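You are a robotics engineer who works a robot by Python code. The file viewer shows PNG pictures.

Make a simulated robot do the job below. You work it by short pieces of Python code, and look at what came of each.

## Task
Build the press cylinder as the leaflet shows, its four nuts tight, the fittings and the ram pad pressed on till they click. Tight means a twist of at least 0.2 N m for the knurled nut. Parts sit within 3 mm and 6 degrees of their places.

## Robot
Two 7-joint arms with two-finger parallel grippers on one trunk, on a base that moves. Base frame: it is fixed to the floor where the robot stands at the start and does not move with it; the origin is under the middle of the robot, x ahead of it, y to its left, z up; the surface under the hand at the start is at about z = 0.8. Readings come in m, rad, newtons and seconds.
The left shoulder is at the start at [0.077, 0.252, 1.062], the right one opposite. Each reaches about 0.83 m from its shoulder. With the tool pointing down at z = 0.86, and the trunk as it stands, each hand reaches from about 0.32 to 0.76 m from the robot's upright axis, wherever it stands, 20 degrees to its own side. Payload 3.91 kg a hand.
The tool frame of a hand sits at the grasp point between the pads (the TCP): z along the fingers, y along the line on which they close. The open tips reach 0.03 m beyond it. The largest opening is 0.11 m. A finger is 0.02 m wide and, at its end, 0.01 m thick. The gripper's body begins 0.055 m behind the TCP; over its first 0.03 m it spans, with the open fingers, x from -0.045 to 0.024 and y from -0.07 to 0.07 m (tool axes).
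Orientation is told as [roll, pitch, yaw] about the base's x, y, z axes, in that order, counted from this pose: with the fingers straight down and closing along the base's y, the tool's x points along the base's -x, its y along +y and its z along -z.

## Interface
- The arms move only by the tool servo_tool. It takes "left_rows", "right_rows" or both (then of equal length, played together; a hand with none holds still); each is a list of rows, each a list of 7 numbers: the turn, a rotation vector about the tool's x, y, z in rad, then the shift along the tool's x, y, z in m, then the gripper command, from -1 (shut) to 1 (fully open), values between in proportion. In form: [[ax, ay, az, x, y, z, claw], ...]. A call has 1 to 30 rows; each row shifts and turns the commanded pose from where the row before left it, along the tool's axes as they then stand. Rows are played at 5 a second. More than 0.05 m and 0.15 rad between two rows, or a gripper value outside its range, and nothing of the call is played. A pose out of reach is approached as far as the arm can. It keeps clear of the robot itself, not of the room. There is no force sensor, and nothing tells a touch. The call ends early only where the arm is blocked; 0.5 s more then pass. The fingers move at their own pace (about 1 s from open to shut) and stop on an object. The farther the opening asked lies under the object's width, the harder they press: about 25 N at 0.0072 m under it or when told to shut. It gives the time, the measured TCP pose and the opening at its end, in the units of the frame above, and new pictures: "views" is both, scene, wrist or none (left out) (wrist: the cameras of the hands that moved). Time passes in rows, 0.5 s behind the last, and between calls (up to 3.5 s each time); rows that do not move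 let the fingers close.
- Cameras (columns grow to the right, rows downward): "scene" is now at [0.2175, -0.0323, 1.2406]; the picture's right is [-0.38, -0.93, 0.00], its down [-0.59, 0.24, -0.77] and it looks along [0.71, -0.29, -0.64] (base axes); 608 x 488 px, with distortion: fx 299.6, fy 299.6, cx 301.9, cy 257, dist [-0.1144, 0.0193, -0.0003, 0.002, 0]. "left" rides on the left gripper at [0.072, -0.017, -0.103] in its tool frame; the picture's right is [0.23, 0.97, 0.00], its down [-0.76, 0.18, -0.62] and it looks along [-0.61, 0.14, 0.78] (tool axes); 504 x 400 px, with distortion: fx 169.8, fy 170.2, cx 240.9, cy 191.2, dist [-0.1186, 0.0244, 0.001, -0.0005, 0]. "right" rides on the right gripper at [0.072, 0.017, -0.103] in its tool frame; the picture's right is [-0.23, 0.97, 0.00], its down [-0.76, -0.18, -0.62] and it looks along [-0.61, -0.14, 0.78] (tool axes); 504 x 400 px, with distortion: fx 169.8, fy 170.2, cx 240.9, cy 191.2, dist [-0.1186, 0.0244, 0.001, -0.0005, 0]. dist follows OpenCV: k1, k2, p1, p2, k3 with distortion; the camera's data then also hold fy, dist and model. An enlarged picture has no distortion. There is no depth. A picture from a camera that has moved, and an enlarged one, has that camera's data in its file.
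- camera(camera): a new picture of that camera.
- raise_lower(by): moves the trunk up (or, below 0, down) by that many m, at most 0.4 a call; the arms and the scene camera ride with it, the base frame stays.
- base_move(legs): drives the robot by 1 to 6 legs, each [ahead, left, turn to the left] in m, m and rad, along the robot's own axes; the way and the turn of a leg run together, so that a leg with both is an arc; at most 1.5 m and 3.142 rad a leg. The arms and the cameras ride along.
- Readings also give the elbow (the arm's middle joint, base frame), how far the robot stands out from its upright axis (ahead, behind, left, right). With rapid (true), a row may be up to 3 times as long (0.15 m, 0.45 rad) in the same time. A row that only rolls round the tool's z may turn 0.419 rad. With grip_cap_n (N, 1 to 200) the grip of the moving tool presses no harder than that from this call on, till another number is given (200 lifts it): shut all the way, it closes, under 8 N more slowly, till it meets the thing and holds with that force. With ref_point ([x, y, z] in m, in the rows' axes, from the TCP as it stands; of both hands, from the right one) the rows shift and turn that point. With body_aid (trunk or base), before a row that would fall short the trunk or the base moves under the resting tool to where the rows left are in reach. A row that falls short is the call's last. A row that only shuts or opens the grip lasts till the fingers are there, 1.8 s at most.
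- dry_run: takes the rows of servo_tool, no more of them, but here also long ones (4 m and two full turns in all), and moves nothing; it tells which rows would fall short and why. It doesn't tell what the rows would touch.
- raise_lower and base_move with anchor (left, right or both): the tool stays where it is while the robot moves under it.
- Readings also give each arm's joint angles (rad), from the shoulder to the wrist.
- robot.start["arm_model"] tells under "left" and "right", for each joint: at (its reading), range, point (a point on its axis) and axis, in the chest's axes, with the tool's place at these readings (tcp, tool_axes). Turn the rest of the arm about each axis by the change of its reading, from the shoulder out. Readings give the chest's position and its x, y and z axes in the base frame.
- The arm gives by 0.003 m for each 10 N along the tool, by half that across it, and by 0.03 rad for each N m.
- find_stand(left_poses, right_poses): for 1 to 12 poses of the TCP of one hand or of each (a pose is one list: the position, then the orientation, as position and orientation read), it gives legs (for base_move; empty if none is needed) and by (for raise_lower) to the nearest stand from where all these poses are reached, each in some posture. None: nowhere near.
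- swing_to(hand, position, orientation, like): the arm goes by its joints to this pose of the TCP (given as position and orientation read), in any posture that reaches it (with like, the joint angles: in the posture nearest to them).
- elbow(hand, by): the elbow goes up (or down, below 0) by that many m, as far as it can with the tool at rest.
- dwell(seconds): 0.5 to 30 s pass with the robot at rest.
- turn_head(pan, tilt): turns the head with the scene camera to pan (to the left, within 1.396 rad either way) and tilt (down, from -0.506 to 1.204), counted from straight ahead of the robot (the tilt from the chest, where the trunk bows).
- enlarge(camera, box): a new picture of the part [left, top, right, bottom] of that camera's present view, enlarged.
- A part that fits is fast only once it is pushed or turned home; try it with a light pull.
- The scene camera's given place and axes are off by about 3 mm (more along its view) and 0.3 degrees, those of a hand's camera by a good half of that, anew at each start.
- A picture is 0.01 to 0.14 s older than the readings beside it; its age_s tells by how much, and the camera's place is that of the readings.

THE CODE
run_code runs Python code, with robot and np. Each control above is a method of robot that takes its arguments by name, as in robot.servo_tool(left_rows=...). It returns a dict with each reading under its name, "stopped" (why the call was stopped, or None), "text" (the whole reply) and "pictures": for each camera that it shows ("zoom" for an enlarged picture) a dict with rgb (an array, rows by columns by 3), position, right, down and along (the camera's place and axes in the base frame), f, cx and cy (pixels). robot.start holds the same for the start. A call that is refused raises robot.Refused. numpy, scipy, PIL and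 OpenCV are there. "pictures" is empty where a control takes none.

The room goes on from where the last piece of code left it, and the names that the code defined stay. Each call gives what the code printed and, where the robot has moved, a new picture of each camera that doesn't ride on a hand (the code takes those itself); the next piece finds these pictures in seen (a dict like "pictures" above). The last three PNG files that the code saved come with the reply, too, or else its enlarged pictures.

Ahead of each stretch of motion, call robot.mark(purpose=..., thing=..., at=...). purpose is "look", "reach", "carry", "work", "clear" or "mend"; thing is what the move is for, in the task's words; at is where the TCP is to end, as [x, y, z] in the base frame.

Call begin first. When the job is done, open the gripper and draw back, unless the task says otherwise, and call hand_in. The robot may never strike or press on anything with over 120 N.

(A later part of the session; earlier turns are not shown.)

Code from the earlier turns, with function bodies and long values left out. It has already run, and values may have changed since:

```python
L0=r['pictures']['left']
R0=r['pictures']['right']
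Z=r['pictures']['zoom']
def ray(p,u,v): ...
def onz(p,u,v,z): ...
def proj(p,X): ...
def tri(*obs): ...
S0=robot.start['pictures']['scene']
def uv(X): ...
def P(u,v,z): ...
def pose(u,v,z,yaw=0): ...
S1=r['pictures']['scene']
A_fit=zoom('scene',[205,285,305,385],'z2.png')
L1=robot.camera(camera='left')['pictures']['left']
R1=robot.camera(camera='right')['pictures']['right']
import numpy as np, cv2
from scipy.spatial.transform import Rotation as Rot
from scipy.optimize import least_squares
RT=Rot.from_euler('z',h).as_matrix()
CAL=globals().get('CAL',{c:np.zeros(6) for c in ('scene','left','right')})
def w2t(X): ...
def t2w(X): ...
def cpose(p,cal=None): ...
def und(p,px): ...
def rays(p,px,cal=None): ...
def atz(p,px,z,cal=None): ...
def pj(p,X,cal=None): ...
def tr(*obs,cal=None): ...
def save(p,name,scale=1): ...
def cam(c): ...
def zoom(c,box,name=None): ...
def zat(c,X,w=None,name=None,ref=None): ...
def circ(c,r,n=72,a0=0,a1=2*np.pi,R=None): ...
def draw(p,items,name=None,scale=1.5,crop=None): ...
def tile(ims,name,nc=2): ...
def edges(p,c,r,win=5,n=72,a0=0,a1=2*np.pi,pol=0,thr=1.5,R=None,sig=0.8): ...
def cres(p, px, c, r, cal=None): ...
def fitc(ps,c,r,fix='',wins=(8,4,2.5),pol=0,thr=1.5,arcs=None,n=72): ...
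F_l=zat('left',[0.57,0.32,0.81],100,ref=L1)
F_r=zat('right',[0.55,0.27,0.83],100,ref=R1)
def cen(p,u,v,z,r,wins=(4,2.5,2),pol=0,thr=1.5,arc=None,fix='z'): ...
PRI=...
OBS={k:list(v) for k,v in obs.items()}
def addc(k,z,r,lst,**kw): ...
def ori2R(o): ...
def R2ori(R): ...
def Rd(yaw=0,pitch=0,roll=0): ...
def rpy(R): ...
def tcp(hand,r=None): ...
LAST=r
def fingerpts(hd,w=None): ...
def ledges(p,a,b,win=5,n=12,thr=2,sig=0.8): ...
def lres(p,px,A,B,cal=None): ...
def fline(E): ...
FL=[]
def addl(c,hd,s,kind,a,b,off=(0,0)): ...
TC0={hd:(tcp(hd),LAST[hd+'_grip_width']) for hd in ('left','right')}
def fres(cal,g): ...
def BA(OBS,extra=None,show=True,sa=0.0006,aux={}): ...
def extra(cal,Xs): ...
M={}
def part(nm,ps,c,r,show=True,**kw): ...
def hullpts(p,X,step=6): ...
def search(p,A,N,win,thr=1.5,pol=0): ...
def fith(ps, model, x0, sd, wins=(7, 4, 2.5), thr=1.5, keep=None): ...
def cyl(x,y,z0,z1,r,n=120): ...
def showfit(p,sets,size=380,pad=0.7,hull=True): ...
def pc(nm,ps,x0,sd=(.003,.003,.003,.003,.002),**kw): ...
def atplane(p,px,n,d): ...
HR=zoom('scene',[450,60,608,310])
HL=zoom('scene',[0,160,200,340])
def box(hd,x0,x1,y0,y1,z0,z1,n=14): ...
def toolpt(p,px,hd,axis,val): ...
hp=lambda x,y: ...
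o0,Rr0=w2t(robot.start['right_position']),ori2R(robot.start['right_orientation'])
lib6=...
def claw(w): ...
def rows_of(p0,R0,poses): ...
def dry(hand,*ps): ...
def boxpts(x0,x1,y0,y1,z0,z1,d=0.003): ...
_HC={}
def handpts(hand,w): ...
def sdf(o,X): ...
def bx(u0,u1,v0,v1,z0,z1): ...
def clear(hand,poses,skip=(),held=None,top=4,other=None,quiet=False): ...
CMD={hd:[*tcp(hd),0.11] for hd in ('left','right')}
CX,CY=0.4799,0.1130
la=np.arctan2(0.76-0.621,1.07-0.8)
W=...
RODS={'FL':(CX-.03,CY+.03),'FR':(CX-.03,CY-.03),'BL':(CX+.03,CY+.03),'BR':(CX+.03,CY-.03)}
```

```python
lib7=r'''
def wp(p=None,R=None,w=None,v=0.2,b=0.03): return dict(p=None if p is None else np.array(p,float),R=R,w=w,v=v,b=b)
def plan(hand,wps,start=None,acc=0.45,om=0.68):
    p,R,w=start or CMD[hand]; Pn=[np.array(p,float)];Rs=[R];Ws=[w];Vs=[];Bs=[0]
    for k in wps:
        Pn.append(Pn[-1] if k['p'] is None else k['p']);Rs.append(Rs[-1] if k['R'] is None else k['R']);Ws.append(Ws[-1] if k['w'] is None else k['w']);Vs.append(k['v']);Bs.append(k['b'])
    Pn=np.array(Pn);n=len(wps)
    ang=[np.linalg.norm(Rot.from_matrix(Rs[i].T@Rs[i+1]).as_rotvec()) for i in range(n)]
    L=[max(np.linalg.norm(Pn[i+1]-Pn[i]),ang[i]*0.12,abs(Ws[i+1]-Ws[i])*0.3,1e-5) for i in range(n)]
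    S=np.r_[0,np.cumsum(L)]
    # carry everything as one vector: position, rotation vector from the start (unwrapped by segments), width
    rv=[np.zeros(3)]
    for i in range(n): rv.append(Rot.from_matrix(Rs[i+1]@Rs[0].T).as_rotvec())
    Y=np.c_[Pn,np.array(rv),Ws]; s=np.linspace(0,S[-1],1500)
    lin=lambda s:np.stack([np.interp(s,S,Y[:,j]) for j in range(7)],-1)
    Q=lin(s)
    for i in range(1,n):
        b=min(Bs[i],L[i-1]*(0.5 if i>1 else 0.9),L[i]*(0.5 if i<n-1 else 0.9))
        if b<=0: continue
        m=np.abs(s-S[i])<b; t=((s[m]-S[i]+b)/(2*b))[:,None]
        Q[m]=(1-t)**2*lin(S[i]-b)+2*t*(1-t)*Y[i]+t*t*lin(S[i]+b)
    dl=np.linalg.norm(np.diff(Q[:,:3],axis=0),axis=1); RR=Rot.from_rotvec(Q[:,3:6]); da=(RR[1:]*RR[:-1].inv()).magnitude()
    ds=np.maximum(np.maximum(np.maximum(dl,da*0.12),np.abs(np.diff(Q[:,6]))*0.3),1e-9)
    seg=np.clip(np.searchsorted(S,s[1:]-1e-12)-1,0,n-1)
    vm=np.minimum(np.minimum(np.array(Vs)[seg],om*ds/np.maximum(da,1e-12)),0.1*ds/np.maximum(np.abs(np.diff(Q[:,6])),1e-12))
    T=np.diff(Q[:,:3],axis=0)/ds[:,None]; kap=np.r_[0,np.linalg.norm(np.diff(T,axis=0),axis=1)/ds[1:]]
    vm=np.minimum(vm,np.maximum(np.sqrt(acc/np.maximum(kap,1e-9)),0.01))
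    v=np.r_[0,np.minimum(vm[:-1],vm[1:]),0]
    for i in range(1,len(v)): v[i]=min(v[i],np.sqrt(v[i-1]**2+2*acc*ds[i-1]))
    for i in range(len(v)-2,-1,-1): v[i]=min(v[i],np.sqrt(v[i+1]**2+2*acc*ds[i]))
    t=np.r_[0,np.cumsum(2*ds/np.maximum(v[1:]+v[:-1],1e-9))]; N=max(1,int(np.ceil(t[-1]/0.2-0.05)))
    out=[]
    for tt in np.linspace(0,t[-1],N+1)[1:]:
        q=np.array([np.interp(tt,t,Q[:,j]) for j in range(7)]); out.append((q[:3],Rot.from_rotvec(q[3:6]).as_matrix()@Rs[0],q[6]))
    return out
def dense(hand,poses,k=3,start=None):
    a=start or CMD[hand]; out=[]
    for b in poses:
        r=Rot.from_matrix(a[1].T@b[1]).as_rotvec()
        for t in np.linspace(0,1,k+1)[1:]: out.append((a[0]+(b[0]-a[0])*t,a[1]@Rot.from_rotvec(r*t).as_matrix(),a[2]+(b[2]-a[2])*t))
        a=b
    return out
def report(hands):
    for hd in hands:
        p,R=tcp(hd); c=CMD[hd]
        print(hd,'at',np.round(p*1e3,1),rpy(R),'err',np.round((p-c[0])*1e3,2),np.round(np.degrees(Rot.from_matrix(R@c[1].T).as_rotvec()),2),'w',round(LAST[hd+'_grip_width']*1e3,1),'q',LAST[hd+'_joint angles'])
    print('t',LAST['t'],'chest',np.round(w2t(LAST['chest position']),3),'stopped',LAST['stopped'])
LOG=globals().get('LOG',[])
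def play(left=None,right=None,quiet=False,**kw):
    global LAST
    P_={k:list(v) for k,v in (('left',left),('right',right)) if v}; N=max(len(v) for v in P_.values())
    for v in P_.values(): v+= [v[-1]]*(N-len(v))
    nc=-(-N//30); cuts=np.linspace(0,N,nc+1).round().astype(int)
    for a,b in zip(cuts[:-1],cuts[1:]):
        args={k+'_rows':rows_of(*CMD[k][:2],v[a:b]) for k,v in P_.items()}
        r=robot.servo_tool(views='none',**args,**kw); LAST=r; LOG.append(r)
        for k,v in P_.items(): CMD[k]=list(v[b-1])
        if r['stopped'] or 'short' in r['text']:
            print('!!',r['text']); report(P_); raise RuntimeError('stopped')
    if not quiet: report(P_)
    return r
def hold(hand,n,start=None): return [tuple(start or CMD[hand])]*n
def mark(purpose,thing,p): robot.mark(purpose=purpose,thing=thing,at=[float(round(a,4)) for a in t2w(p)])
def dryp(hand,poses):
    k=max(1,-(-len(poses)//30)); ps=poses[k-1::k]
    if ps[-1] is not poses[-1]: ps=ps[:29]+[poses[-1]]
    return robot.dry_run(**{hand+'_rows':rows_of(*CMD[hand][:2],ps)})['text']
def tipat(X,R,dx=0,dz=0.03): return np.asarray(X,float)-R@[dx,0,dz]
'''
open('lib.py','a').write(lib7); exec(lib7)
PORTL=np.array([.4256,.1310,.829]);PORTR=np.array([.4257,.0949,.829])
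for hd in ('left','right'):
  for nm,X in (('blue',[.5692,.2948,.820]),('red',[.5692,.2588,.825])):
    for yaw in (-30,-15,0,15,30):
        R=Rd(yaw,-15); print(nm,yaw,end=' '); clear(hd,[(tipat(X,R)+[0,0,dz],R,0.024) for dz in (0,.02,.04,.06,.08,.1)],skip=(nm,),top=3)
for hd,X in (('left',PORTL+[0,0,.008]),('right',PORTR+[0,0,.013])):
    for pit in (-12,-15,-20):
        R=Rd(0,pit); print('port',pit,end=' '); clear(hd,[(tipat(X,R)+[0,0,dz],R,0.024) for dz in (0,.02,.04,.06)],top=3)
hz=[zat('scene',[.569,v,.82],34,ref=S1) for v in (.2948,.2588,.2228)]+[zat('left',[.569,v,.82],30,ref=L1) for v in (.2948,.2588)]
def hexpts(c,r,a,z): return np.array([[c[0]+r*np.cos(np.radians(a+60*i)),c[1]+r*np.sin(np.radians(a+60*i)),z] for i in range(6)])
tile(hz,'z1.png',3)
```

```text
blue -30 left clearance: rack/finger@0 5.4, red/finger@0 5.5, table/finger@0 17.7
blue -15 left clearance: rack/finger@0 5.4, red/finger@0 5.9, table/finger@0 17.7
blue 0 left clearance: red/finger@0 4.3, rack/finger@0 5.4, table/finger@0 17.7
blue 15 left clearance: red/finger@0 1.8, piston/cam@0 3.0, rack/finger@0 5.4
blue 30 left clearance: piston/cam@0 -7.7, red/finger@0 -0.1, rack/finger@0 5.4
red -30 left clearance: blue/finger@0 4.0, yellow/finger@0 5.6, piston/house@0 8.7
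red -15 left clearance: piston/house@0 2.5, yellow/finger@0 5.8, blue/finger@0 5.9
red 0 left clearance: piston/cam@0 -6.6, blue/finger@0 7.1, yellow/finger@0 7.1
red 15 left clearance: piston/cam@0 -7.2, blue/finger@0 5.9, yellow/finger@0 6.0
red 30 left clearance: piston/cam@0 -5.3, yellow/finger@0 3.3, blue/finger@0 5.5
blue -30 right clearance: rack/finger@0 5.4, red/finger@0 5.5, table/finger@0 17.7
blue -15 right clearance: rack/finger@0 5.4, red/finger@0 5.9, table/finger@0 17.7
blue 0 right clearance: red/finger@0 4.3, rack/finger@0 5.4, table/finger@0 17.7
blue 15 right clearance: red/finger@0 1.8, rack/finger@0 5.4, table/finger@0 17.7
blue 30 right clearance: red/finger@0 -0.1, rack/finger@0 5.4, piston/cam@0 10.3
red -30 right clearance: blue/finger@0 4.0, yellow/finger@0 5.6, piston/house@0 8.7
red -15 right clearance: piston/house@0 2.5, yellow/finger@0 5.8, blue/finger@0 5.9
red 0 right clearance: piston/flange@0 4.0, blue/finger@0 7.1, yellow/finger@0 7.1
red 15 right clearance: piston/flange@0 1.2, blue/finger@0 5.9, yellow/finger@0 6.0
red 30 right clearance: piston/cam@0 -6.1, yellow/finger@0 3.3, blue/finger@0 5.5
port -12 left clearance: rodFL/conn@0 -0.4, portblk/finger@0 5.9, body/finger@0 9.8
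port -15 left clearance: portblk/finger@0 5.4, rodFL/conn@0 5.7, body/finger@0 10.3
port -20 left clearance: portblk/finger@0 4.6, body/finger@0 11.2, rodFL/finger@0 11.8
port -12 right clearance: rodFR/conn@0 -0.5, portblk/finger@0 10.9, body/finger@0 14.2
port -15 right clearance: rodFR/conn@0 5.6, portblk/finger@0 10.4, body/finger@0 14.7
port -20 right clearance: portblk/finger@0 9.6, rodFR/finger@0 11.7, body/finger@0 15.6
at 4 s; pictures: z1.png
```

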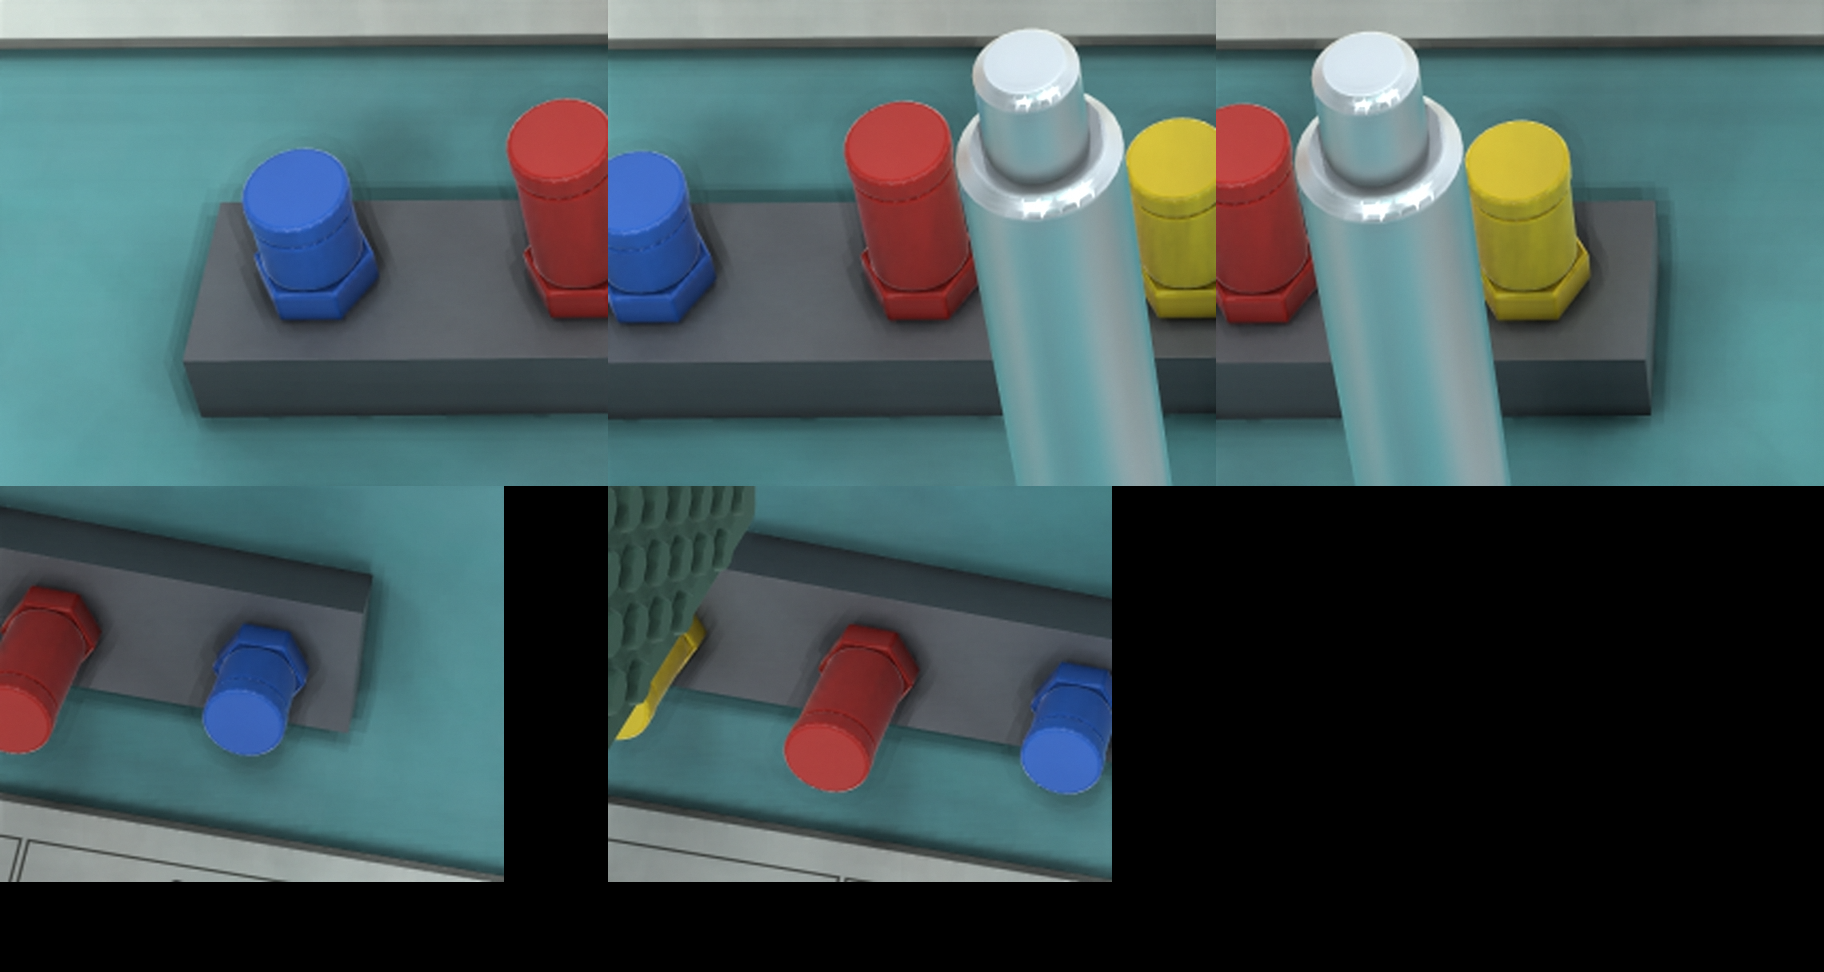

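```python
for hd in ('left','right'):
  for yaw in (-60,-50,-40,-8,0):
    for pit in (-14,-17):
        R=Rd(yaw,pit); print(yaw,pit,end=' '); clear(hd,[(tipat([.5692,.2588,.827],R)+[0,0,dz],R,0.024) for dz in (0,.02,.04,.06,.08,.1)],skip=('red','blue'),top=3)
for yaw in (-10,10,20,30):
    R=Rd(yaw,-17); print('portR',yaw,end=' '); clear('left',[(tipat(PORTR+[0,0,.015],R)+[0,0,dz],R,0.024) for dz in (0,.02,.04,.06)],top=3)
```

```text
-60 -14 left clearance: rack/finger@0 12.6, yellow/finger@0 14.7, piston/house@0 24.5
-60 -17 left clearance: rack/finger@0 12.1, yellow/finger@0 14.9, table/finger@0 24.4
-50 -14 left clearance: yellow/finger@0 11.2, rack/finger@0 12.6, piston/house@0 21.7
-50 -17 left clearance: yellow/finger@0 11.3, rack/finger@0 12.1, piston/house@0 21.7
-40 -14 left clearance: yellow/finger@0 7.8, rack/finger@0 12.6, piston/house@0 16.4
-40 -17 left clearance: yellow/finger@0 7.9, rack/finger@0 12.1, piston/house@0 16.4
-8 -14 left clearance: piston/cam@0 1.6, yellow/finger@0 6.7, rack/finger@0 12.6
-8 -17 left clearance: piston/cam@0 4.0, yellow/finger@0 6.7, rack/finger@0 12.1
0 -14 left clearance: piston/cam@0 -6.5, yellow/finger@0 7.1, rack/finger@0 12.6
0 -17 left clearance: piston/cam@0 -5.8, yellow/finger@0 7.1, rack/finger@0 12.1
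-60 -14 right clearance: rack/finger@0 12.6, yellow/finger@0 14.7, piston/house@0 24.5
-60 -17 right clearance: rack/finger@0 12.1, yellow/finger@0 14.9, table/finger@0 24.4
-50 -14 right clearance: yellow/finger@0 11.2, rack/finger@0 12.6, piston/house@0 21.7
-50 -17 right clearance: yellow/finger@0 11.3, rack/finger@0 12.1, piston/house@0 21.7
-40 -14 right clearance: yellow/finger@0 7.8, rack/finger@0 12.6, piston/house@0 16.4
-40 -17 right clearance: yellow/finger@0 7.9, rack/finger@0 12.1, piston/house@0 16.4
-8 -14 right clearance: yellow/finger@0 6.7, piston/flange@0 10.6, rack/finger@0 12.6
-8 -17 right clearance: piston/house@0 4.7, yellow/finger@0 6.7, rack/finger@0 12.1
0 -14 right clearance: yellow/finger@0 7.1, piston/flange@0 7.4, rack/finger@0 12.6
0 -17 right clearance: piston/flange@0 2.9, yellow/finger@0 7.1, rack/finger@0 12.1
portR -10 left clearance: rodFR/conn@0 11.4, portblk/finger@0 12.1, rodFL/rail@0 15.7
portR 10 left clearance: rodFR/conn@0 7.2, portblk/finger@0 12.1, body/finger@0 15.8
portR 20 left clearance: rodFR/conn@0 5.4, portblk/finger@0 12.1, body/finger@0 14.8
portR 30 left clearance: rodFR/finger@0 2.4, portblk/finger@0 12.3, body/finger@0 13.7
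at 4 s; pictures: none, as the robot has not moved
```

```python
Rb=Rd(0,-16); Gb=tipat([.5692,.2948,.8205],Rb,dx=-0.0015)
ps=plan('left',[wp(Gb+[-0.01,0.012,.085],Rb,0.024,b=0.05),wp(Gb+[0,0,.03],v=0.12)])
print(len(ps),dryp('left',ps)); c=clear('left',dense('left',ps),skip=('blue',))
if c[0][1][0]>0.004:
    mark('reach','blue fitting',Gb); play(left=ps)
    zb=zat('left',[.5692,.28,.825],84); ims=[draw(zb,[circ([.5692,.2948,.8315],.0069,24),circ([.5692,.2588,.8417],.0069,24)],scale=1.5)]
    Lc=cam('left'); tile(ims+[cv2.resize(Lc['rgb'],None,fx=1.5,fy=1.5)],'z1.png')
    for k in ('blueF','redF'):
        x,E,m=fitc([zb],M[k][:3],M[k][3],fix='z',wins=(8,4,2)); print(k,np.round((x-M[k])*1e3,2),m)
```

```text
9 every row is in reach
left clearance: red/finger@26 10.8, piston/house@26 20.8, rack/finger@26 35.3, yellow/finger@26 44.8
left at [560.8 294.2 878.5] [  0.17 -15.93  -0.21] err [ 1.29 -0.56 -0.42] [ 0.17  0.07 -0.16] w 24.2 q [2.091, 0.614, -1.522, 1.941, 1.278, -1.543, 1.332]
t 6.4 chest [0.096 0.17  1.072] stopped None
blueF [-0.5   1.1   0.   -0.02] 0.33618766116583576
redF [-0.44  1.03  0.   -0.04] 0.3970102115418096
at 6 s; pictures: scene, z1.png
```

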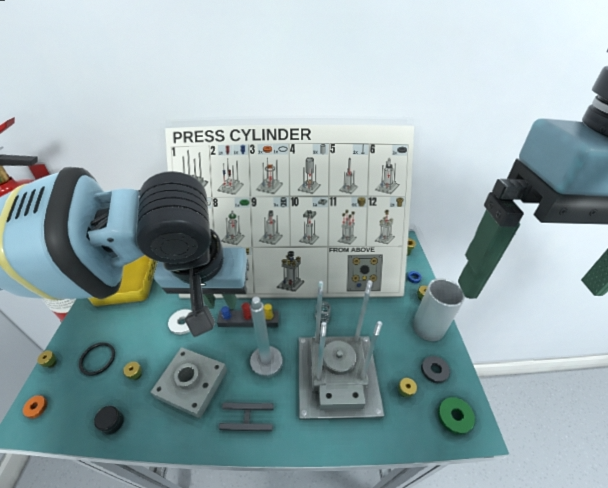

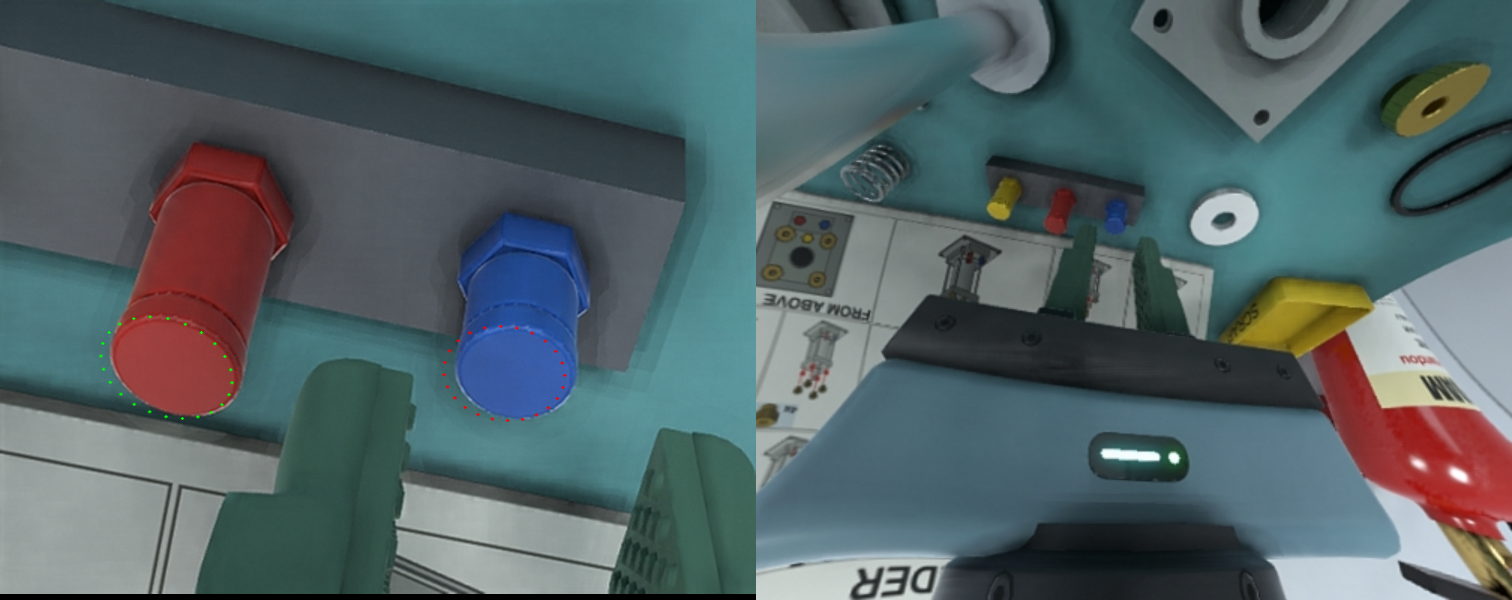

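```python
L0['cam']='left';R0['cam']='right'
Z6={c:np.zeros(6) for c in CAL}
def mount(p,o,R):
    oc,Rc=cpose(p,Z6); return (oc-o)@R*1e3, np.degrees(Rot.from_matrix(R.T@Rc).as_rotvec())
print(mount(L0,*tcp('left',robot.start))); print(mount(L1,*TC0['left'][0])); print(mount(Lc,*tcp('left')));print(mount(zb,*tcp('left')))
print(mount(R0,*tcp('right',robot.start))); print(mount(R1,*TC0['right'][0])); Rc=cam('right'); print(mount(Rc,*tcp('right')))
print(tcp('right')[0],TC0['right'][0][0], Rc['position'],R1['position'], seen['scene']['position'],S1['position'],seen['scene']['along'],S1['along'])
print(LAST['text'])
```

```text
(array([  71.3795,  -16.6796, -104.0383]), array([-32.5095, -25.7525,  73.8416]))
(array([  71.132 ,  -18.4363, -103.1923]), array([-32.5497, -25.8447,  73.6883]))
(array([  72.3211,  -15.4873, -103.5688]), array([-32.4577, -25.756 ,  73.8383]))
(array([  72.3211,  -15.4873, -103.5688]), array([-32.4577, -25.756 ,  73.8383]))
(array([  73.5866,   15.8735, -102.4265]), array([-27.4542, -34.5028,  98.8109]))
(array([  71.3407,   16.0263, -103.8269]), array([-27.2588, -34.4432,  98.859 ]))
(array([  71.3407,   16.0263, -103.8269]), array([-27.2607, -34.4465,  98.8644]))
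[ 0.4203 -0.0301  1.08  ] [ 0.4203 -0.0301  1.08  ] [ 0.2337 -0.2595  1.1837] [ 0.2337 -0.2595  1.1837] [ 0.3017 -0.0684  1.2358] [ 0.3017 -0.0684  1.2358] [ 0.5055 -0.5292 -0.6815] [ 0.5055 -0.5292 -0.6815]
t: 6.4
left_position: [0.6019, -0.1969, 0.8785]
left_orientation: [0.003, -0.278, -0.803]
left_grip_width: 0.0242
left_joint angles: [2.091, 0.614, -1.522, 1.941, 1.278, -1.543, 1.332]
left_elbow: [0.7045, 0.1147, 1.0497]
right_position: [0.2715, -0.3223, 1.08]
right_orientation: [0.001, -0.002, -0.81]
right_grip_width: 0.11
right_joint angles: [2.337, 0.77, -1.1, 2.082, -1.107, 2.011, -1.686]
right_elbow: [0.0367, -0.465, 1.1266]
left joints allow a turn about the tool's z of: [4.363, -1.92]
trunk travel left (down, up): [-0.325, 0.189]
robot x, y, heading: [0.1477, 0.0939, -0.809]
stands out: [0.549, 0.311, 0.482, 0.539]
chest position: [0.1892, 0.0498, 1.0715]
chest axes: [[0.5831, -0.6125, -0.5337], [0.7243, 0.6895, 0.0], [0.3679, -0.3865, 0.8457]]
head pan, tilt: [0.002, 0.75]
at 6 s; pictures: none, as the robot has not moved
```

```python
lib8=r'''
MNT=globals().get('MNT',np.array([.0739,-.1033,np.radians(13.07),np.radians(38.52)]))
def mnt(hand,m=None):
    rho,z,ph,al=MNT if m is None else m; ph=ph*(-1 if hand=='left' else 1)
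    e=np.array([np.cos(ph),np.sin(ph),0]); rt=np.array([-np.sin(ph),np.cos(ph),0]); a=-e*np.sin(al)+np.array([0,0,np.cos(al)])
    return e*rho+[0,0,z], np.c_[rt,np.cross(a,rt),a]
Z6={c:np.zeros(6) for c in ('scene','left','right')}
def tool(p,m=None):
    oc,Rc=cpose(p,Z6); t,Rm=mnt(p['cam'],m); R=Rc@Rm.T
    return oc-R@t,R
'''
open('lib.py','a').write(lib8); exec(lib8)
MD=[(L0,tcp('left',robot.start)),(L1,TC0['left'][0]),(Lc,tcp('left')),(R0,tcp('right',robot.start)),(R1,TC0['right'][0])]
for p,(o,R) in MD:
    a,Ra=tool(p); print(p['cam'],np.round(a*1e3,2),rpy(Ra),'reading diff',np.round((o-a)@Ra*1e3,2),np.round(Rot.from_matrix(Ra.T@R).as_rotvec()*1e3,1))
a1,Ra1=tool(L1); o1,R1_=TC0['left'][0]
pred=a1+Ra1@R1_.T@(CMD['left'][0]-o1); Rp=Ra1@R1_.T@CMD['left'][1]
a2,Ra2=tool(Lc); print('servo error',np.round((a2-pred)*1e3,2),np.degrees(Rot.from_matrix(Ra2@Rp.T).as_rotvec()))
TC0={'left':(tool(L1),.11),'right':(tool(R1),.11)}
for k in ('blueF','redF'):
    OBS[k]=[cen(p,*pj(p,M[k][:3]),M[k][2],.0068,wins=(10,5,3,2))[0] for p in (A_fit,F_l,F_r,zb)]
OBS['yelF']=[cen(p,*pj(p,M['yelF'][:3]),M['yelF'][2],.0068,wins=(4,3,2))[0] for p in (A_fit,F_r)]
for k in ('scFL','scFR','scBL','scBR'): OBS.pop(k,None)
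cal,Xs=BA(OBS,extra,aux={'_g':[.0098,0.0003,.0298]})
print(Xs['_g'],np.round(fres(cal,Xs['_g'])*1e3,2))
```

```text
left [ 145.26  406.9  1008.94] [-0.06 -0.05 45.75] reading diff [ 0.58 -0.14  0.74] [ 0.9 -0.2  0.1]
left [ 432.82  344.93 1009.12] [-0.12 -0.04 -0.6 ] reading diff [0.99 1.59 0.01] [-0.2  1.7  2.1]
left [560.34 295.49 878.61] [  0.18 -15.89  -0.2 ] reading diff [-0.41 -1.25  0.22] [ 0.2 -0.7  0.1]
right [ 408.69  136.74 1079.77] [ 0.06  0.01 45.75] reading diff [-1.55  0.87 -0.83] [ 1.   0.8 -1.8]
right [ 420.71  -30.92 1080.37] [ 0.06  0.01 -0.76] reading diff [0.38 0.86 0.37] [ 0.1 -2.1 -2.6]
servo error [-0.46  2.05 -0.56] [ 0.1874  0.2088 -0.2747]
scene [ 2.   -1.5   6.19  3.41 -1.71 -2.16] sd [0.3 0.6 0.3 1.3 0.7 0.4]
left [ 0.65 -0.77 -1.09 -1.23  2.73  0.74] sd [0.2 0.4 0.6 1.2 1.1 0.8]
right [ 0.28 -1.09  2.03 -2.67 -1.3  -2.26] sd [0.2 0.4 0.6 1.4 1.1 0.8]
portL [0.4267 0.1296 0.8287] [0.15 0.09 0.1 ]
portR [0.4269 0.0935 0.8285] [0.18 0.11 0.13]
peg [0.4806 0.1117 0.8457] [0.17 0.07 0.19]
rFR [0.4506 0.0817 0.9644] [0.07 0.07]
rFL [0.4507 0.1419 0.9637] [0.15 0.09 0.1 ]
rBL [0.5111 0.1418 0.9632] [0.07 0.17 0.23]
rBR [0.5116 0.0816 0.963 ] [0.09 0.09]
cA [0.4131 0.3104 0.8248] [0.04 0.02 0.05]
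cB [0.4697 0.29   0.8247] [0.09 0.02 0.1 ]
cC [0.4902 0.3466 0.8245] [0.08 0.02 0.1 ]
cD [0.4336 0.367  0.8245] [0.01 0.07 0.06]
cP [0.4418 0.3011 0.8248] [0.05 0.   0.04]
nut1 [0.4772 0.5841 0.8171] [0.23 0.23]
nut2 [0.4643 0.4227 0.8204] [0.02 0.02]
nut3 [0.4408 0.015  0.8209] [0.07 0.07]
ptop [0.4892 0.2195 0.9567] [0.13 0.13]
blueF [0.5711 0.2942 0.8303] [0.24 0.4  0.06 0.67]
redF [0.571  0.2579 0.8406] [0.12 0.34 0.02 0.43]
yelF [0.5708 0.2213 0.8373] [0.08 0.08]
[0.0099 0.0008 0.0297] [-0.04 -0.02 -0.27 -0.04  0.01  0.07 -0.03 -0.21  0.14  0.13  0.19  0.06  0.09  0.19  0.04  0.06 -0.15 -0.14  0.04  0.11 -0.13 -0.04 -0.    0.05 -0.03  0.03
 -0.04  0.08]
at 6 s; pictures: none, as the robot has not moved
```

```python
lib9=r'''
DEV=globals().get('DEV',{})
def vkey(p): return (p['cam'],*np.round(p['position'],4),*np.round(p['along'],4))
def cpose(p,cal=None):
    cal=cal or CAL; c=cal[p['cam']]
    if '_R' not in p:
        R=RT.T@np.c_[p['right'],p['down'],p['along']]
        a,_,b=np.linalg.svd(R); p['_R']=a@b; p['_o']=w2t(p['position']); p['_k']=None
    if p.get('_k') is None: p['_k']=vkey(p)
    R=p['_R']; o=p['_o']
    if cal is Z6: return o,R
    d=cal.get(p['_k']) if p['_k'] in cal else DEV.get(p['_k'])
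    if d is not None: o=o+d[:3]; R=Rot.from_rotvec(d[3:]).as_matrix()@R
    return o+R@c[:3], R@Rot.from_rotvec(c[3:]).as_matrix()
def tool(p,cal=None,raw=False):
    oc,Rc=cpose(p,Z6); d=None if raw else (cal.get(p['_k']) if cal and p['_k'] in cal else DEV.get(p['_k']))
    if d is not None: oc=oc+d[:3]; Rc=Rot.from_rotvec(d[3:]).as_matrix()@Rc
    t,Rm=mnt(p['cam']); R=Rc@Rm.T
    return oc-R@t,R
SDV=np.r_[[.0005]*3,[.0012]*3]
def BA(OBS,extra=None,show=True,sa=0.0005,aux={}):
    ks=[k for k in OBS if len(OBS[k])>1]; cs=['scene','left','right']
    vs=sorted({vkey(p) for k in ks for p,_,_ in OBS[k]}-{vkey(S1)}); al=cs+vs; n=6*len(al)
    X0=np.array([tr(*OBS[k])[0] for k in ks]+list(aux.values())); ka=ks+list(aux)
    def un(x): return {c:x[6*i:6*i+6] for i,c in enumerate(al)},dict(zip(ka,x[n:].reshape(-1,3)))
    def f(x):
        cal,Xs=un(x); r=[cal[c]/PRI[c] for c in cs]+[cal[v]/SDV for v in vs]
        for k in ks:
            for p,u,v in OBS[k]: r.append((pj(p,Xs[k],cal)-[u,v])/np.hypot(0.4,p['f']*sa))
        if extra: r.append(np.asarray(extra(cal,Xs)))
        return np.concatenate(r)
    s=least_squares(f,np.r_[np.concatenate([CAL[c] for c in cs]+[DEV.get(v,np.zeros(6)) for v in vs]),X0.ravel()],loss='soft_l1',f_scale=2,x_scale=1e-3)
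    cal,Xs=un(s.x); sd=np.sqrt(np.diag(np.linalg.inv(s.jac.T@s.jac)))
    if show:
        for i,c in enumerate(al): print(c if c in cs else c[0]+' view',np.round(cal[c]*1e3,2),'sd',np.round(sd[6*i:6*i+6]*1e3,1))
        for k in ks: print(k,np.round(Xs[k]*1e3,2),tr(*OBS[k],cal=cal)[1])
    return cal,Xs
def adopt(cal):
    for k,v in cal.items(): (CAL if isinstance(k,str) else DEV)[k]=v.copy()
'''
open('lib.py','a').write(lib9); exec(lib9)
zc=zat('left',[.48,.325,.825],170,ref=Lc); zw=zat('left',[.563,.3745,.807],84,ref=Lc); zy=zat('left',[.569,.235,.83],84,ref=Lc)
for k in ('cB','cC'):
    o,x,m=cen(zc,*pj(zc,Xs[k]),Xs[k][2],.00365,wins=(8,4,2),pol=1); OBS[k].append(o); print(k,x,m)
OBS['yelF'].append(cen(zy,*pj(zy,Xs['yelF']),Xs['yelF'][2],.0068,wins=(10,5,3,2))[0])
OBS['white']=[cen(p,*pj(p,M['white_in'][:3]),.806,.0083,wins=(10,5,3,2))[0] for p in (F_l,F_r,zw)]
def fres(cal,g):
    a,b,c=g; out=[]
    for p,hd,s,kind,px,_ in FL:
        o,R=tool({'left':L1,'right':R1}[hd],cal); y=s*(.055+b)
        A,B={'tip':([-a,y,c],[a,y,c]),'x-':([-a,y,c],[-a,y,0]),'x+':([a,y,c],[a,y,0])}[kind]
        d=np.linalg.norm(cpose(p,cal)[0]-o)
        out.append(lres(p,px,o+R@A,o+R@B,cal)*d/p['f'])
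    return np.concatenate(out)
cal,Xs=BA(OBS,extra,aux={'_g':[.0098,0.0003,.0298]})
print(Xs['_g'],np.round(fres(cal,Xs['_g'])*1e3,2))
adopt(cal)
tile([draw(zc,[circ(Xs[k],.00365,16) for k in ('cB','cC')],scale=1),draw(zw,[circ(Xs['white'],.0083,24)],scale=1),draw(zy,[circ(Xs[k],.0068,24) for k in ('redF','yelF')],scale=1),draw(zb,[circ(Xs[k],.0068,24) for k in ('redF','blueF')],scale=1)],'z1.png')
```

```text
cB [0.4682 0.2922 0.8247 0.003 ] 0.49736721618800117
cC [0.4881 0.3496 0.8245 0.0037] 0.12738985466602204
scene [ 1.61 -1.63  5.79  2.73 -1.82 -2.06] sd [0.5 0.7 0.7 1.6 1.  1.1]
left [ 1.36 -0.78 -0.94 -0.11 -0.87 -0.73] sd [0.3 0.4 0.6 1.7 1.4 1.3]
right [-0.12 -0.92  2.02 -0.98  1.02 -1.5 ] sd [0.3 0.4 0.6 1.7 1.4 1.2]
left view [-0.2   0.4   0.16  1.57  0.24  0.12] sd [0.4 0.4 0.4 1.2 1.1 1. ]
left view [-0.01 -0.33  0.   -0.97 -0.24 -0.88] sd [0.4 0.4 0.4 1.2 1.2 1.1]
right view [ 0.12 -0.02 -0.14 -0.47  0.05  0.41] sd [0.4 0.5 0.4 1.1 1.1 1.1]
portL [426.16 129.98 829.15] [0.07 0.04 0.05]
portR [426.34  93.9  829.01] [0.07 0.04 0.04]
peg [479.9 112.2 846.3] [0.17 0.07 0.19]
rFR [450.49  81.99 964.2 ] [0.06 0.06]
rFL [450.38 142.15 963.78] [0.07 0.05 0.03]
rBL [510.82 142.12 963.29] [0.15 0.2  0.26]
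rBR [511.05  82.1  963.48] [0.13 0.13]
cA [412.55 310.79 825.4 ] [0.03 0.04 0.03]
cB [469.3  290.33 825.21] [0.12 0.08 0.14 0.24]
cC [489.26 346.94 825.39] [0.14 0.02 0.16 0.24]
cD [432.89 367.26 825.47] [0.06 0.03 0.03]
cP [441.12 301.5  825.38] [0.06 0.03 0.03]
nut1 [474.87 580.56 821.31] [0.03 0.03]
nut2 [463.42 422.6  821.6 ] [0.02 0.02]
nut3 [440.41  15.39 820.99] [0.03 0.03]
ptop [488.9  219.96 956.76] [0.13 0.13]
blueF [569.69 293.76 831.7 ] [0.03 0.02 0.08 0.07]
redF [569.79 257.75 841.78] [0.04 0.03 0.05 0.01]
yelF [569.75 221.56 837.94] [0.08 0.17 0.17]
white [563.23 373.33 806.77] [0.07 0.04 0.06]
[0.0098 0.0007 0.0296] [-0.07 -0.04 -0.11 -0.01  0.05  0.1   0.02 -0.02  0.14  0.12  0.14  0.06 -0.01  0.09  0.1  -0.   -0.07 -0.06 -0.06 -0.01 -0.08  0.01 -0.07 -0.02 -0.02  0.05
 -0.    0.05]
at 6 s; pictures: z1.png
```

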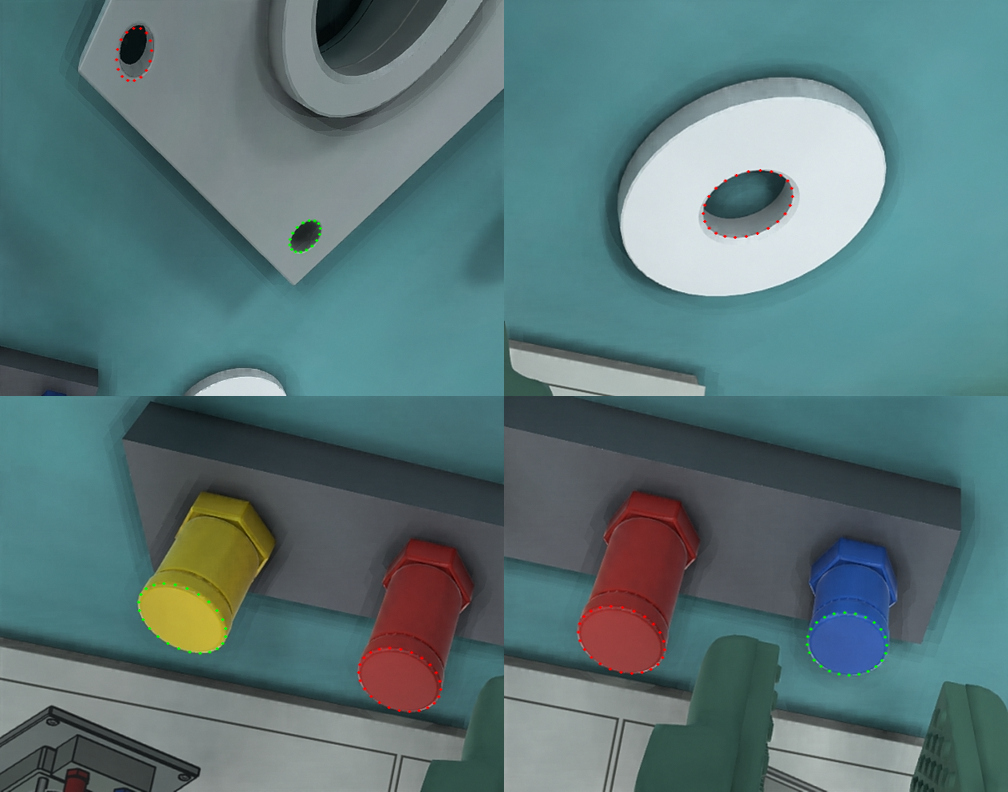

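```python
lib10=r'''
VIEW=globals().get('VIEW',{})
def sync(hand,quiet=False,setcmd=True):
    p=cam(hand); VIEW[hand]=p; o,R=tool(p)
    if not quiet: print(hand,'tool',np.round(o*1e3,2),rpy(R),'vs cmd',np.round((o-CMD[hand][0])*1e3,2),np.round(np.degrees(Rot.from_matrix(R@CMD[hand][1].T).as_rotvec()),2))
    if setcmd: CMD[hand][0],CMD[hand][1]=o,R
    return p
def grip(hand,w,n=1): return [(CMD[hand][0],CMD[hand][1],w)]*n
def then_grip(ps,w,n=1): return ps+[(ps[-1][0],ps[-1][1],w)]*n
def report(hands):
    for hd in hands:
        p,R=tcp(hd); print(hd,'reads',np.round(p*1e3,1),rpy(R),'w',round(LAST[hd+'_grip_width']*1e3,1),'q',LAST[hd+'_joint angles'])
        v=sync(hd,setcmd=False); MD.append((v,(p,R)))
    print('t',LAST['t'],'chest',np.round(w2t(LAST['chest position']),3),'stopped',LAST['stopped'])
'''
open('lib.py','a').write(lib10); exec(lib10)
sh=np.array([.0006,-.001,.0002])
for k,o in list(W.items()):
    W[k]=('c',o[1]+sh[0],o[2]+sh[1],o[3]+sh[2],o[4]+sh[2],o[5]) if o[0]=='c' else ('b',o[1]+sh,o[2],o[3])
CX,CY=.4806,.1121; PORTL=np.array([.4262,.1300,.8291]); PORTR=np.array([.4263,.0939,.8291])
RODS={'FL':(CX-.0301,CY+.03),'FR':(CX-.0301,CY-.03),'BL':(CX+.0301,CY+.03),'BR':(CX+.0301,CY-.03)}
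sync('left')
Gb=tipat([.5697,.29376,.8207],Rb,dx=-0.0015)
ps=plan('left',[wp(Gb,Rb,v=0.06)]); clear('left',ps,skip=('blue',))
mark('reach','blue fitting',Gb); play(left=then_grip(ps,0.0))
zg=zat('left',[.5697,.2938,.825],60,ref=VIEW['left']); draw(zg,[circ(Xs['blueF'],.0068,24)],'z1.png')
```

```text
left tool [560.36 295.   878.62] [  0.13 -15.9   -0.24] vs cmd [ 0.87  0.2  -0.31] [ 0.12  0.1  -0.2 ]
left clearance: red/finger@3 4.8, rack/finger@3 5.3, table/finger@3 17.6, piston/house@3 17.9
left reads [560.9 294.  849.4] [  0.17 -16.33   0.36] w 12.5 q [2.037, 0.611, -1.55, 1.943, 1.206, -1.508, 1.358]
left tool [560.85 293.04 848.17] [  0.06 -16.35   0.4 ] vs cmd [ 0.86 -0.72 -0.96] [ 0.06 -0.35  0.42]
t 8.1 chest [0.096 0.17  1.072] stopped None
at 8 s; pictures: scene, z1.png
```

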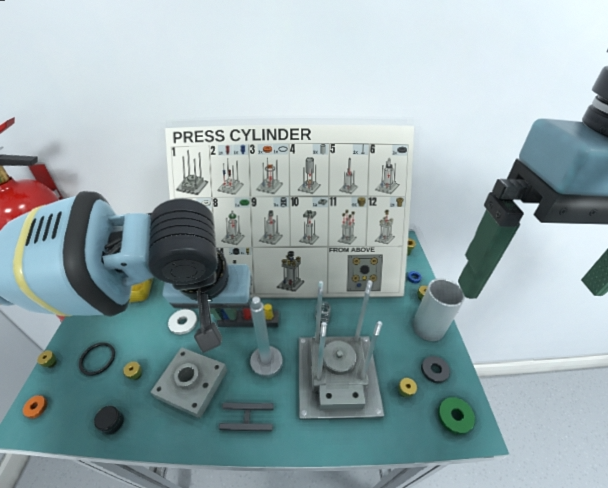

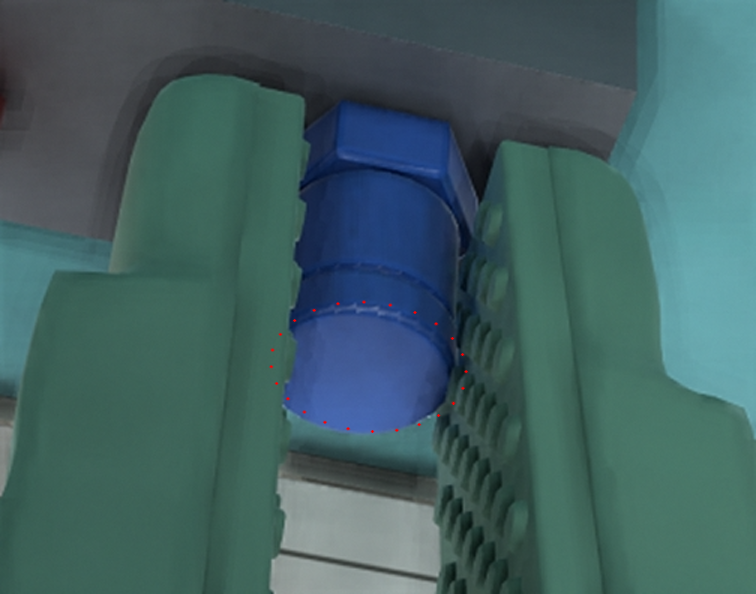

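```python
so,sR=tool(Lc)
PC={'left':[pred+Rp@sR.T@(Gb-so),Rp@sR.T@Rb],'right':list(tool(R1,raw=True))}
lib11=r'''
PCH=globals().get('PCH',[])
def play(left=None,right=None,quiet=False,**kw):
    global LAST
    P_={k:list(v) for k,v in (('left',left),('right',right)) if v}; N=max(len(v) for v in P_.values())
    for v in P_.values(): v+= [v[-1]]*(N-len(v))
    nc=-(-N//30); cuts=np.linspace(0,N,nc+1).round().astype(int)
    for a,b in zip(cuts[:-1],cuts[1:]):
        args={k+'_rows':rows_of(*CMD[k][:2],v[a:b]) for k,v in P_.items()}
        r=robot.servo_tool(views='none',**args,**kw); LAST=r; LOG.append(r)
        for k,v in P_.items():
            D=PC[k][1]@CMD[k][1].T; PC[k]=[PC[k][0]+D@(v[b-1][0]-CMD[k][0]),D@v[b-1][1]]; CMD[k]=list(v[b-1])
        if r['stopped'] or 'short' in r['text']:
            print('!!',r['text']); report(P_); raise RuntimeError('stopped')
    if not quiet: report(P_)
    return r
def report(hands):
    for hd in hands:
        p,R=tcp(hd); print(hd,'w',round(LAST[hd+'_grip_width']*1e3,1),'q',LAST[hd+'_joint angles'])
        v=sync(hd,setcmd=False); MD.append((v,(p,R))); o,Ro=tool(v,raw=True)
        e=np.r_[(o-PC[hd][0])*1e3,np.degrees(Rot.from_matrix(Ro@PC[hd][1].T).as_rotvec())]; PCH.append((hd,e)); print('   vs summed rows',e.round(2))
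    print('t',LAST['t'],'chest',np.round(w2t(LAST['chest position']),3),'stopped',LAST['stopped'])
def inhand(hand,X):
    o,R=tool(VIEW[hand]); return (np.asarray(X,float)-o)@R,R.T@np.array([0,0,1.])
def level(R,ax):
    # the least turn of R that brings the held part's axis (tool frame) upright
    a=R@ax; c=np.cross(a,[0,0,1.]); return Rot.from_rotvec(c/max(np.linalg.norm(c),1e-12)*np.arcsin(np.linalg.norm(c))).as_matrix()@R
def go(hand,wps,skip=(),held=None,need=0.003,end=None,**kw):
    ps=plan(hand,wps,**kw); c=clear(hand,dense(hand,ps),skip=skip,held=held); t=dryp(hand,ps); print(len(ps),'rows;',t)
    assert t.startswith('every'),'reach'
    assert not c or c[0][1][0]>need,'clearance'
    return ps if end is None else then_grip(ps,end)
'''
open('lib.py','a').write(lib11); exec(lib11)
print('vs summed rows',(tool(VIEW['left'],raw=True)[0]-PC['left'][0])*1e3)
sync('left',quiet=True)
hb,ab=inhand('left',[.5697,.29376,.8121]); print(hb*1e3,ab)   # underside of the hexagon
o,R=CMD['left'][:2]; Rp_=level(Rd(0,-16),ab)
T=PORTL+[0,0,.017]-Rp_@hb
heldp=hb+cyl(0,0,-.011,.02,.008,16)@R
W.pop('blue')
ps=go('left',[wp(o+[0,0,.016],v=0.05,b=0.004),wp(o+[-.005,.012,.06],b=0.03),wp([.40,.30,.925],b=0.08),wp(T+[-.012,.01,.035],Rp_,b=0.025),wp(T,v=0.08)],held=(.0125,heldp),skip=(('rack','held'),))
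mark('carry','blue fitting',T); play(left=ps)
zp=zat('left',PORTL+[0,0,.008],84,'z1.png',ref=VIEW['left']); save(VIEW['left'],'z2.png',2)
```

```text
vs summed rows [ 0.3199  0.9099 -1.5156]
[ 1.6612  0.616  37.0992] [-0.2816  0.001  -0.9595]
left clearance: table/held@0 3.6, portblk/held@44 5.9, rack/finger@0 6.7, body/held@44 8.4
15 rows; every row is in reach
left w 12.4 q [2.14, 0.113, -1.557, 2.058, 1.321, -1.679, 1.937]
left tool [415.79 129.58 884.92] [ -0.22 -16.02  -0.05] vs cmd [-1.56  0.23  2.75] [-0.27  0.33 -0.11]
   vs summed rows [-1.07  0.79  0.3  -0.08  0.17 -0.02]
t 11.6 chest [0.096 0.17  1.072] stopped None
at 12 s; pictures: scene, z1.png, z2.png
```

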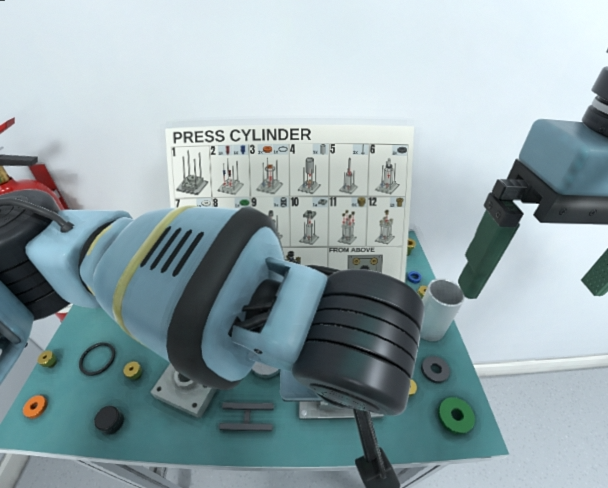

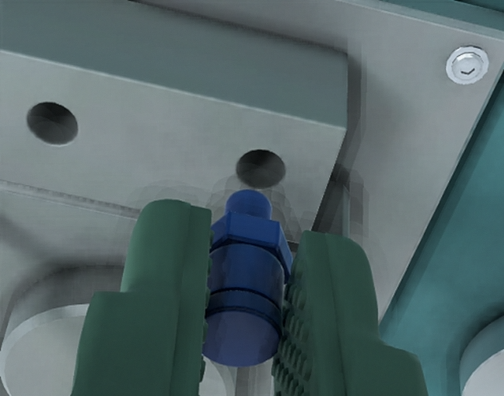

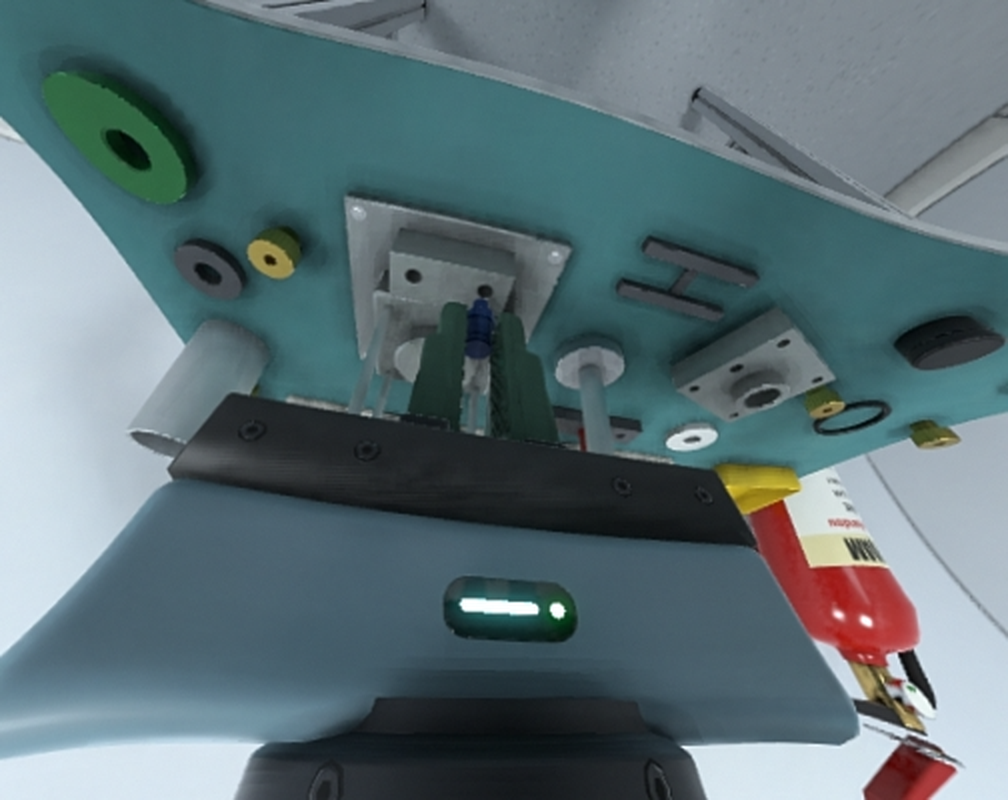

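```python
lib12=r'''
def locate(hand,feats,wins=(14,6,3),w=None,name=None,sd=None,pics=None):
    # feats: (centre, radius, polarity); fits this view's pose error
    ref=VIEW[hand] if pics is None else pics[0]; cpose(ref); key=ref['_k']; sd=SDV if sd is None else sd
    ps=pics or [zat(hand,f[0],w,ref=ref) for f in feats]
    for p in ps: cpose(p); p['_k']=key
    DEV.setdefault(key,np.zeros(6))
    for wn in wins:
        E=[edges(p,f[0],f[1],wn,48,pol=f[2],thr=1.5) for p,f in zip(ps,feats)]
        def fn(d):
            cal=dict(CAL); cal[key]=d
            return np.concatenate([cres(p,e,f[0],f[1],cal)*0.35 for p,e,f in zip(ps,E,feats) if len(e)]+[0.5*d/sd])
        s=least_squares(fn,DEV[key],loss='cauchy',f_scale=max(0.4,wn/12),x_scale=1e-3); DEV[key]=s.x
    print('view error mm',np.round(s.x[:3]*1e3,2),'mrad',np.round(s.x[3:]*1e3,1),'px',[(len(e),round(float(np.median(np.abs(cres(p,e,f[0],f[1])))),1)) for p,e,f in zip(ps,E,feats) if len(e)])
    if name: tile([showfit(p,[circ(f[0],f[1],24)],250,hull=False) for p,f in zip(ps,feats)],name,6)
    return ps
def axR(a):
    a=np.asarray(a,float)/np.linalg.norm(a); x=np.cross([0,1,0],a); x/=np.linalg.norm(x); return np.c_[x,np.cross(a,x),a]
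def rod(c,a,z0,z1,r,n=120): return np.asarray(c)+cyl(0,0,z0,z1,r,n)@axR(a).T
def aim(hand,X,R=None):
    # the tool pose wanted, seen from the last view, as a command
    pass
'''
open('lib.py','a').write(lib12); exec(lib12)
FT={'portL':(PORTL,.00425,1),'portR':(PORTR,.00425,1),'nut3':(Xs['nut3'],.0034,1),'grey':(M['grey_in'][:3]+sh,.00835,0),'cA':(Xs['cA'],.00365,1),'cB':(Xs['cB'],.00365,1),'white':(Xs['white'],.0083,0)}
locate('left',[FT[k] for k in ('portL','portR','nut3','grey','cA','cB')],name='z1.png')
o,R=tool(VIEW['left']); c=o+R@hb; a=R@ab; print('hex underside',c*1e3,a)
zp=zat('left',c,50,ref=VIEW['left'])
draw(zp,[hullpts(zp,rod(c,a,-.010,0,.004))[0],circ(c+a*.0196,.0068,36),circ(PORTL,.00425,24)],'z2.png',2)
Rv=cam('right'); zr=zat('right',c,60,ref=Rv); draw(zr,[hullpts(zr,rod(c,a,-.010,0,.004))[0],circ(c+a*.0196,.0068,36),circ(PORTL,.00425,24)],'z3.png',1.5);
```

```text
view error mm [ 0.72 -0.66  0.43] mrad [-1.   0.4 -0.1] px [(48, 0.2), (48, 0.3), (48, 1.8), (48, 0.2), (48, 0.3), (48, 0.4)]
hex underside [425.1117 129.2623 849.1784] [0.0062 0.0057 1.    ]
at 12 s; pictures: z1.png, z2.png, z3.png
```

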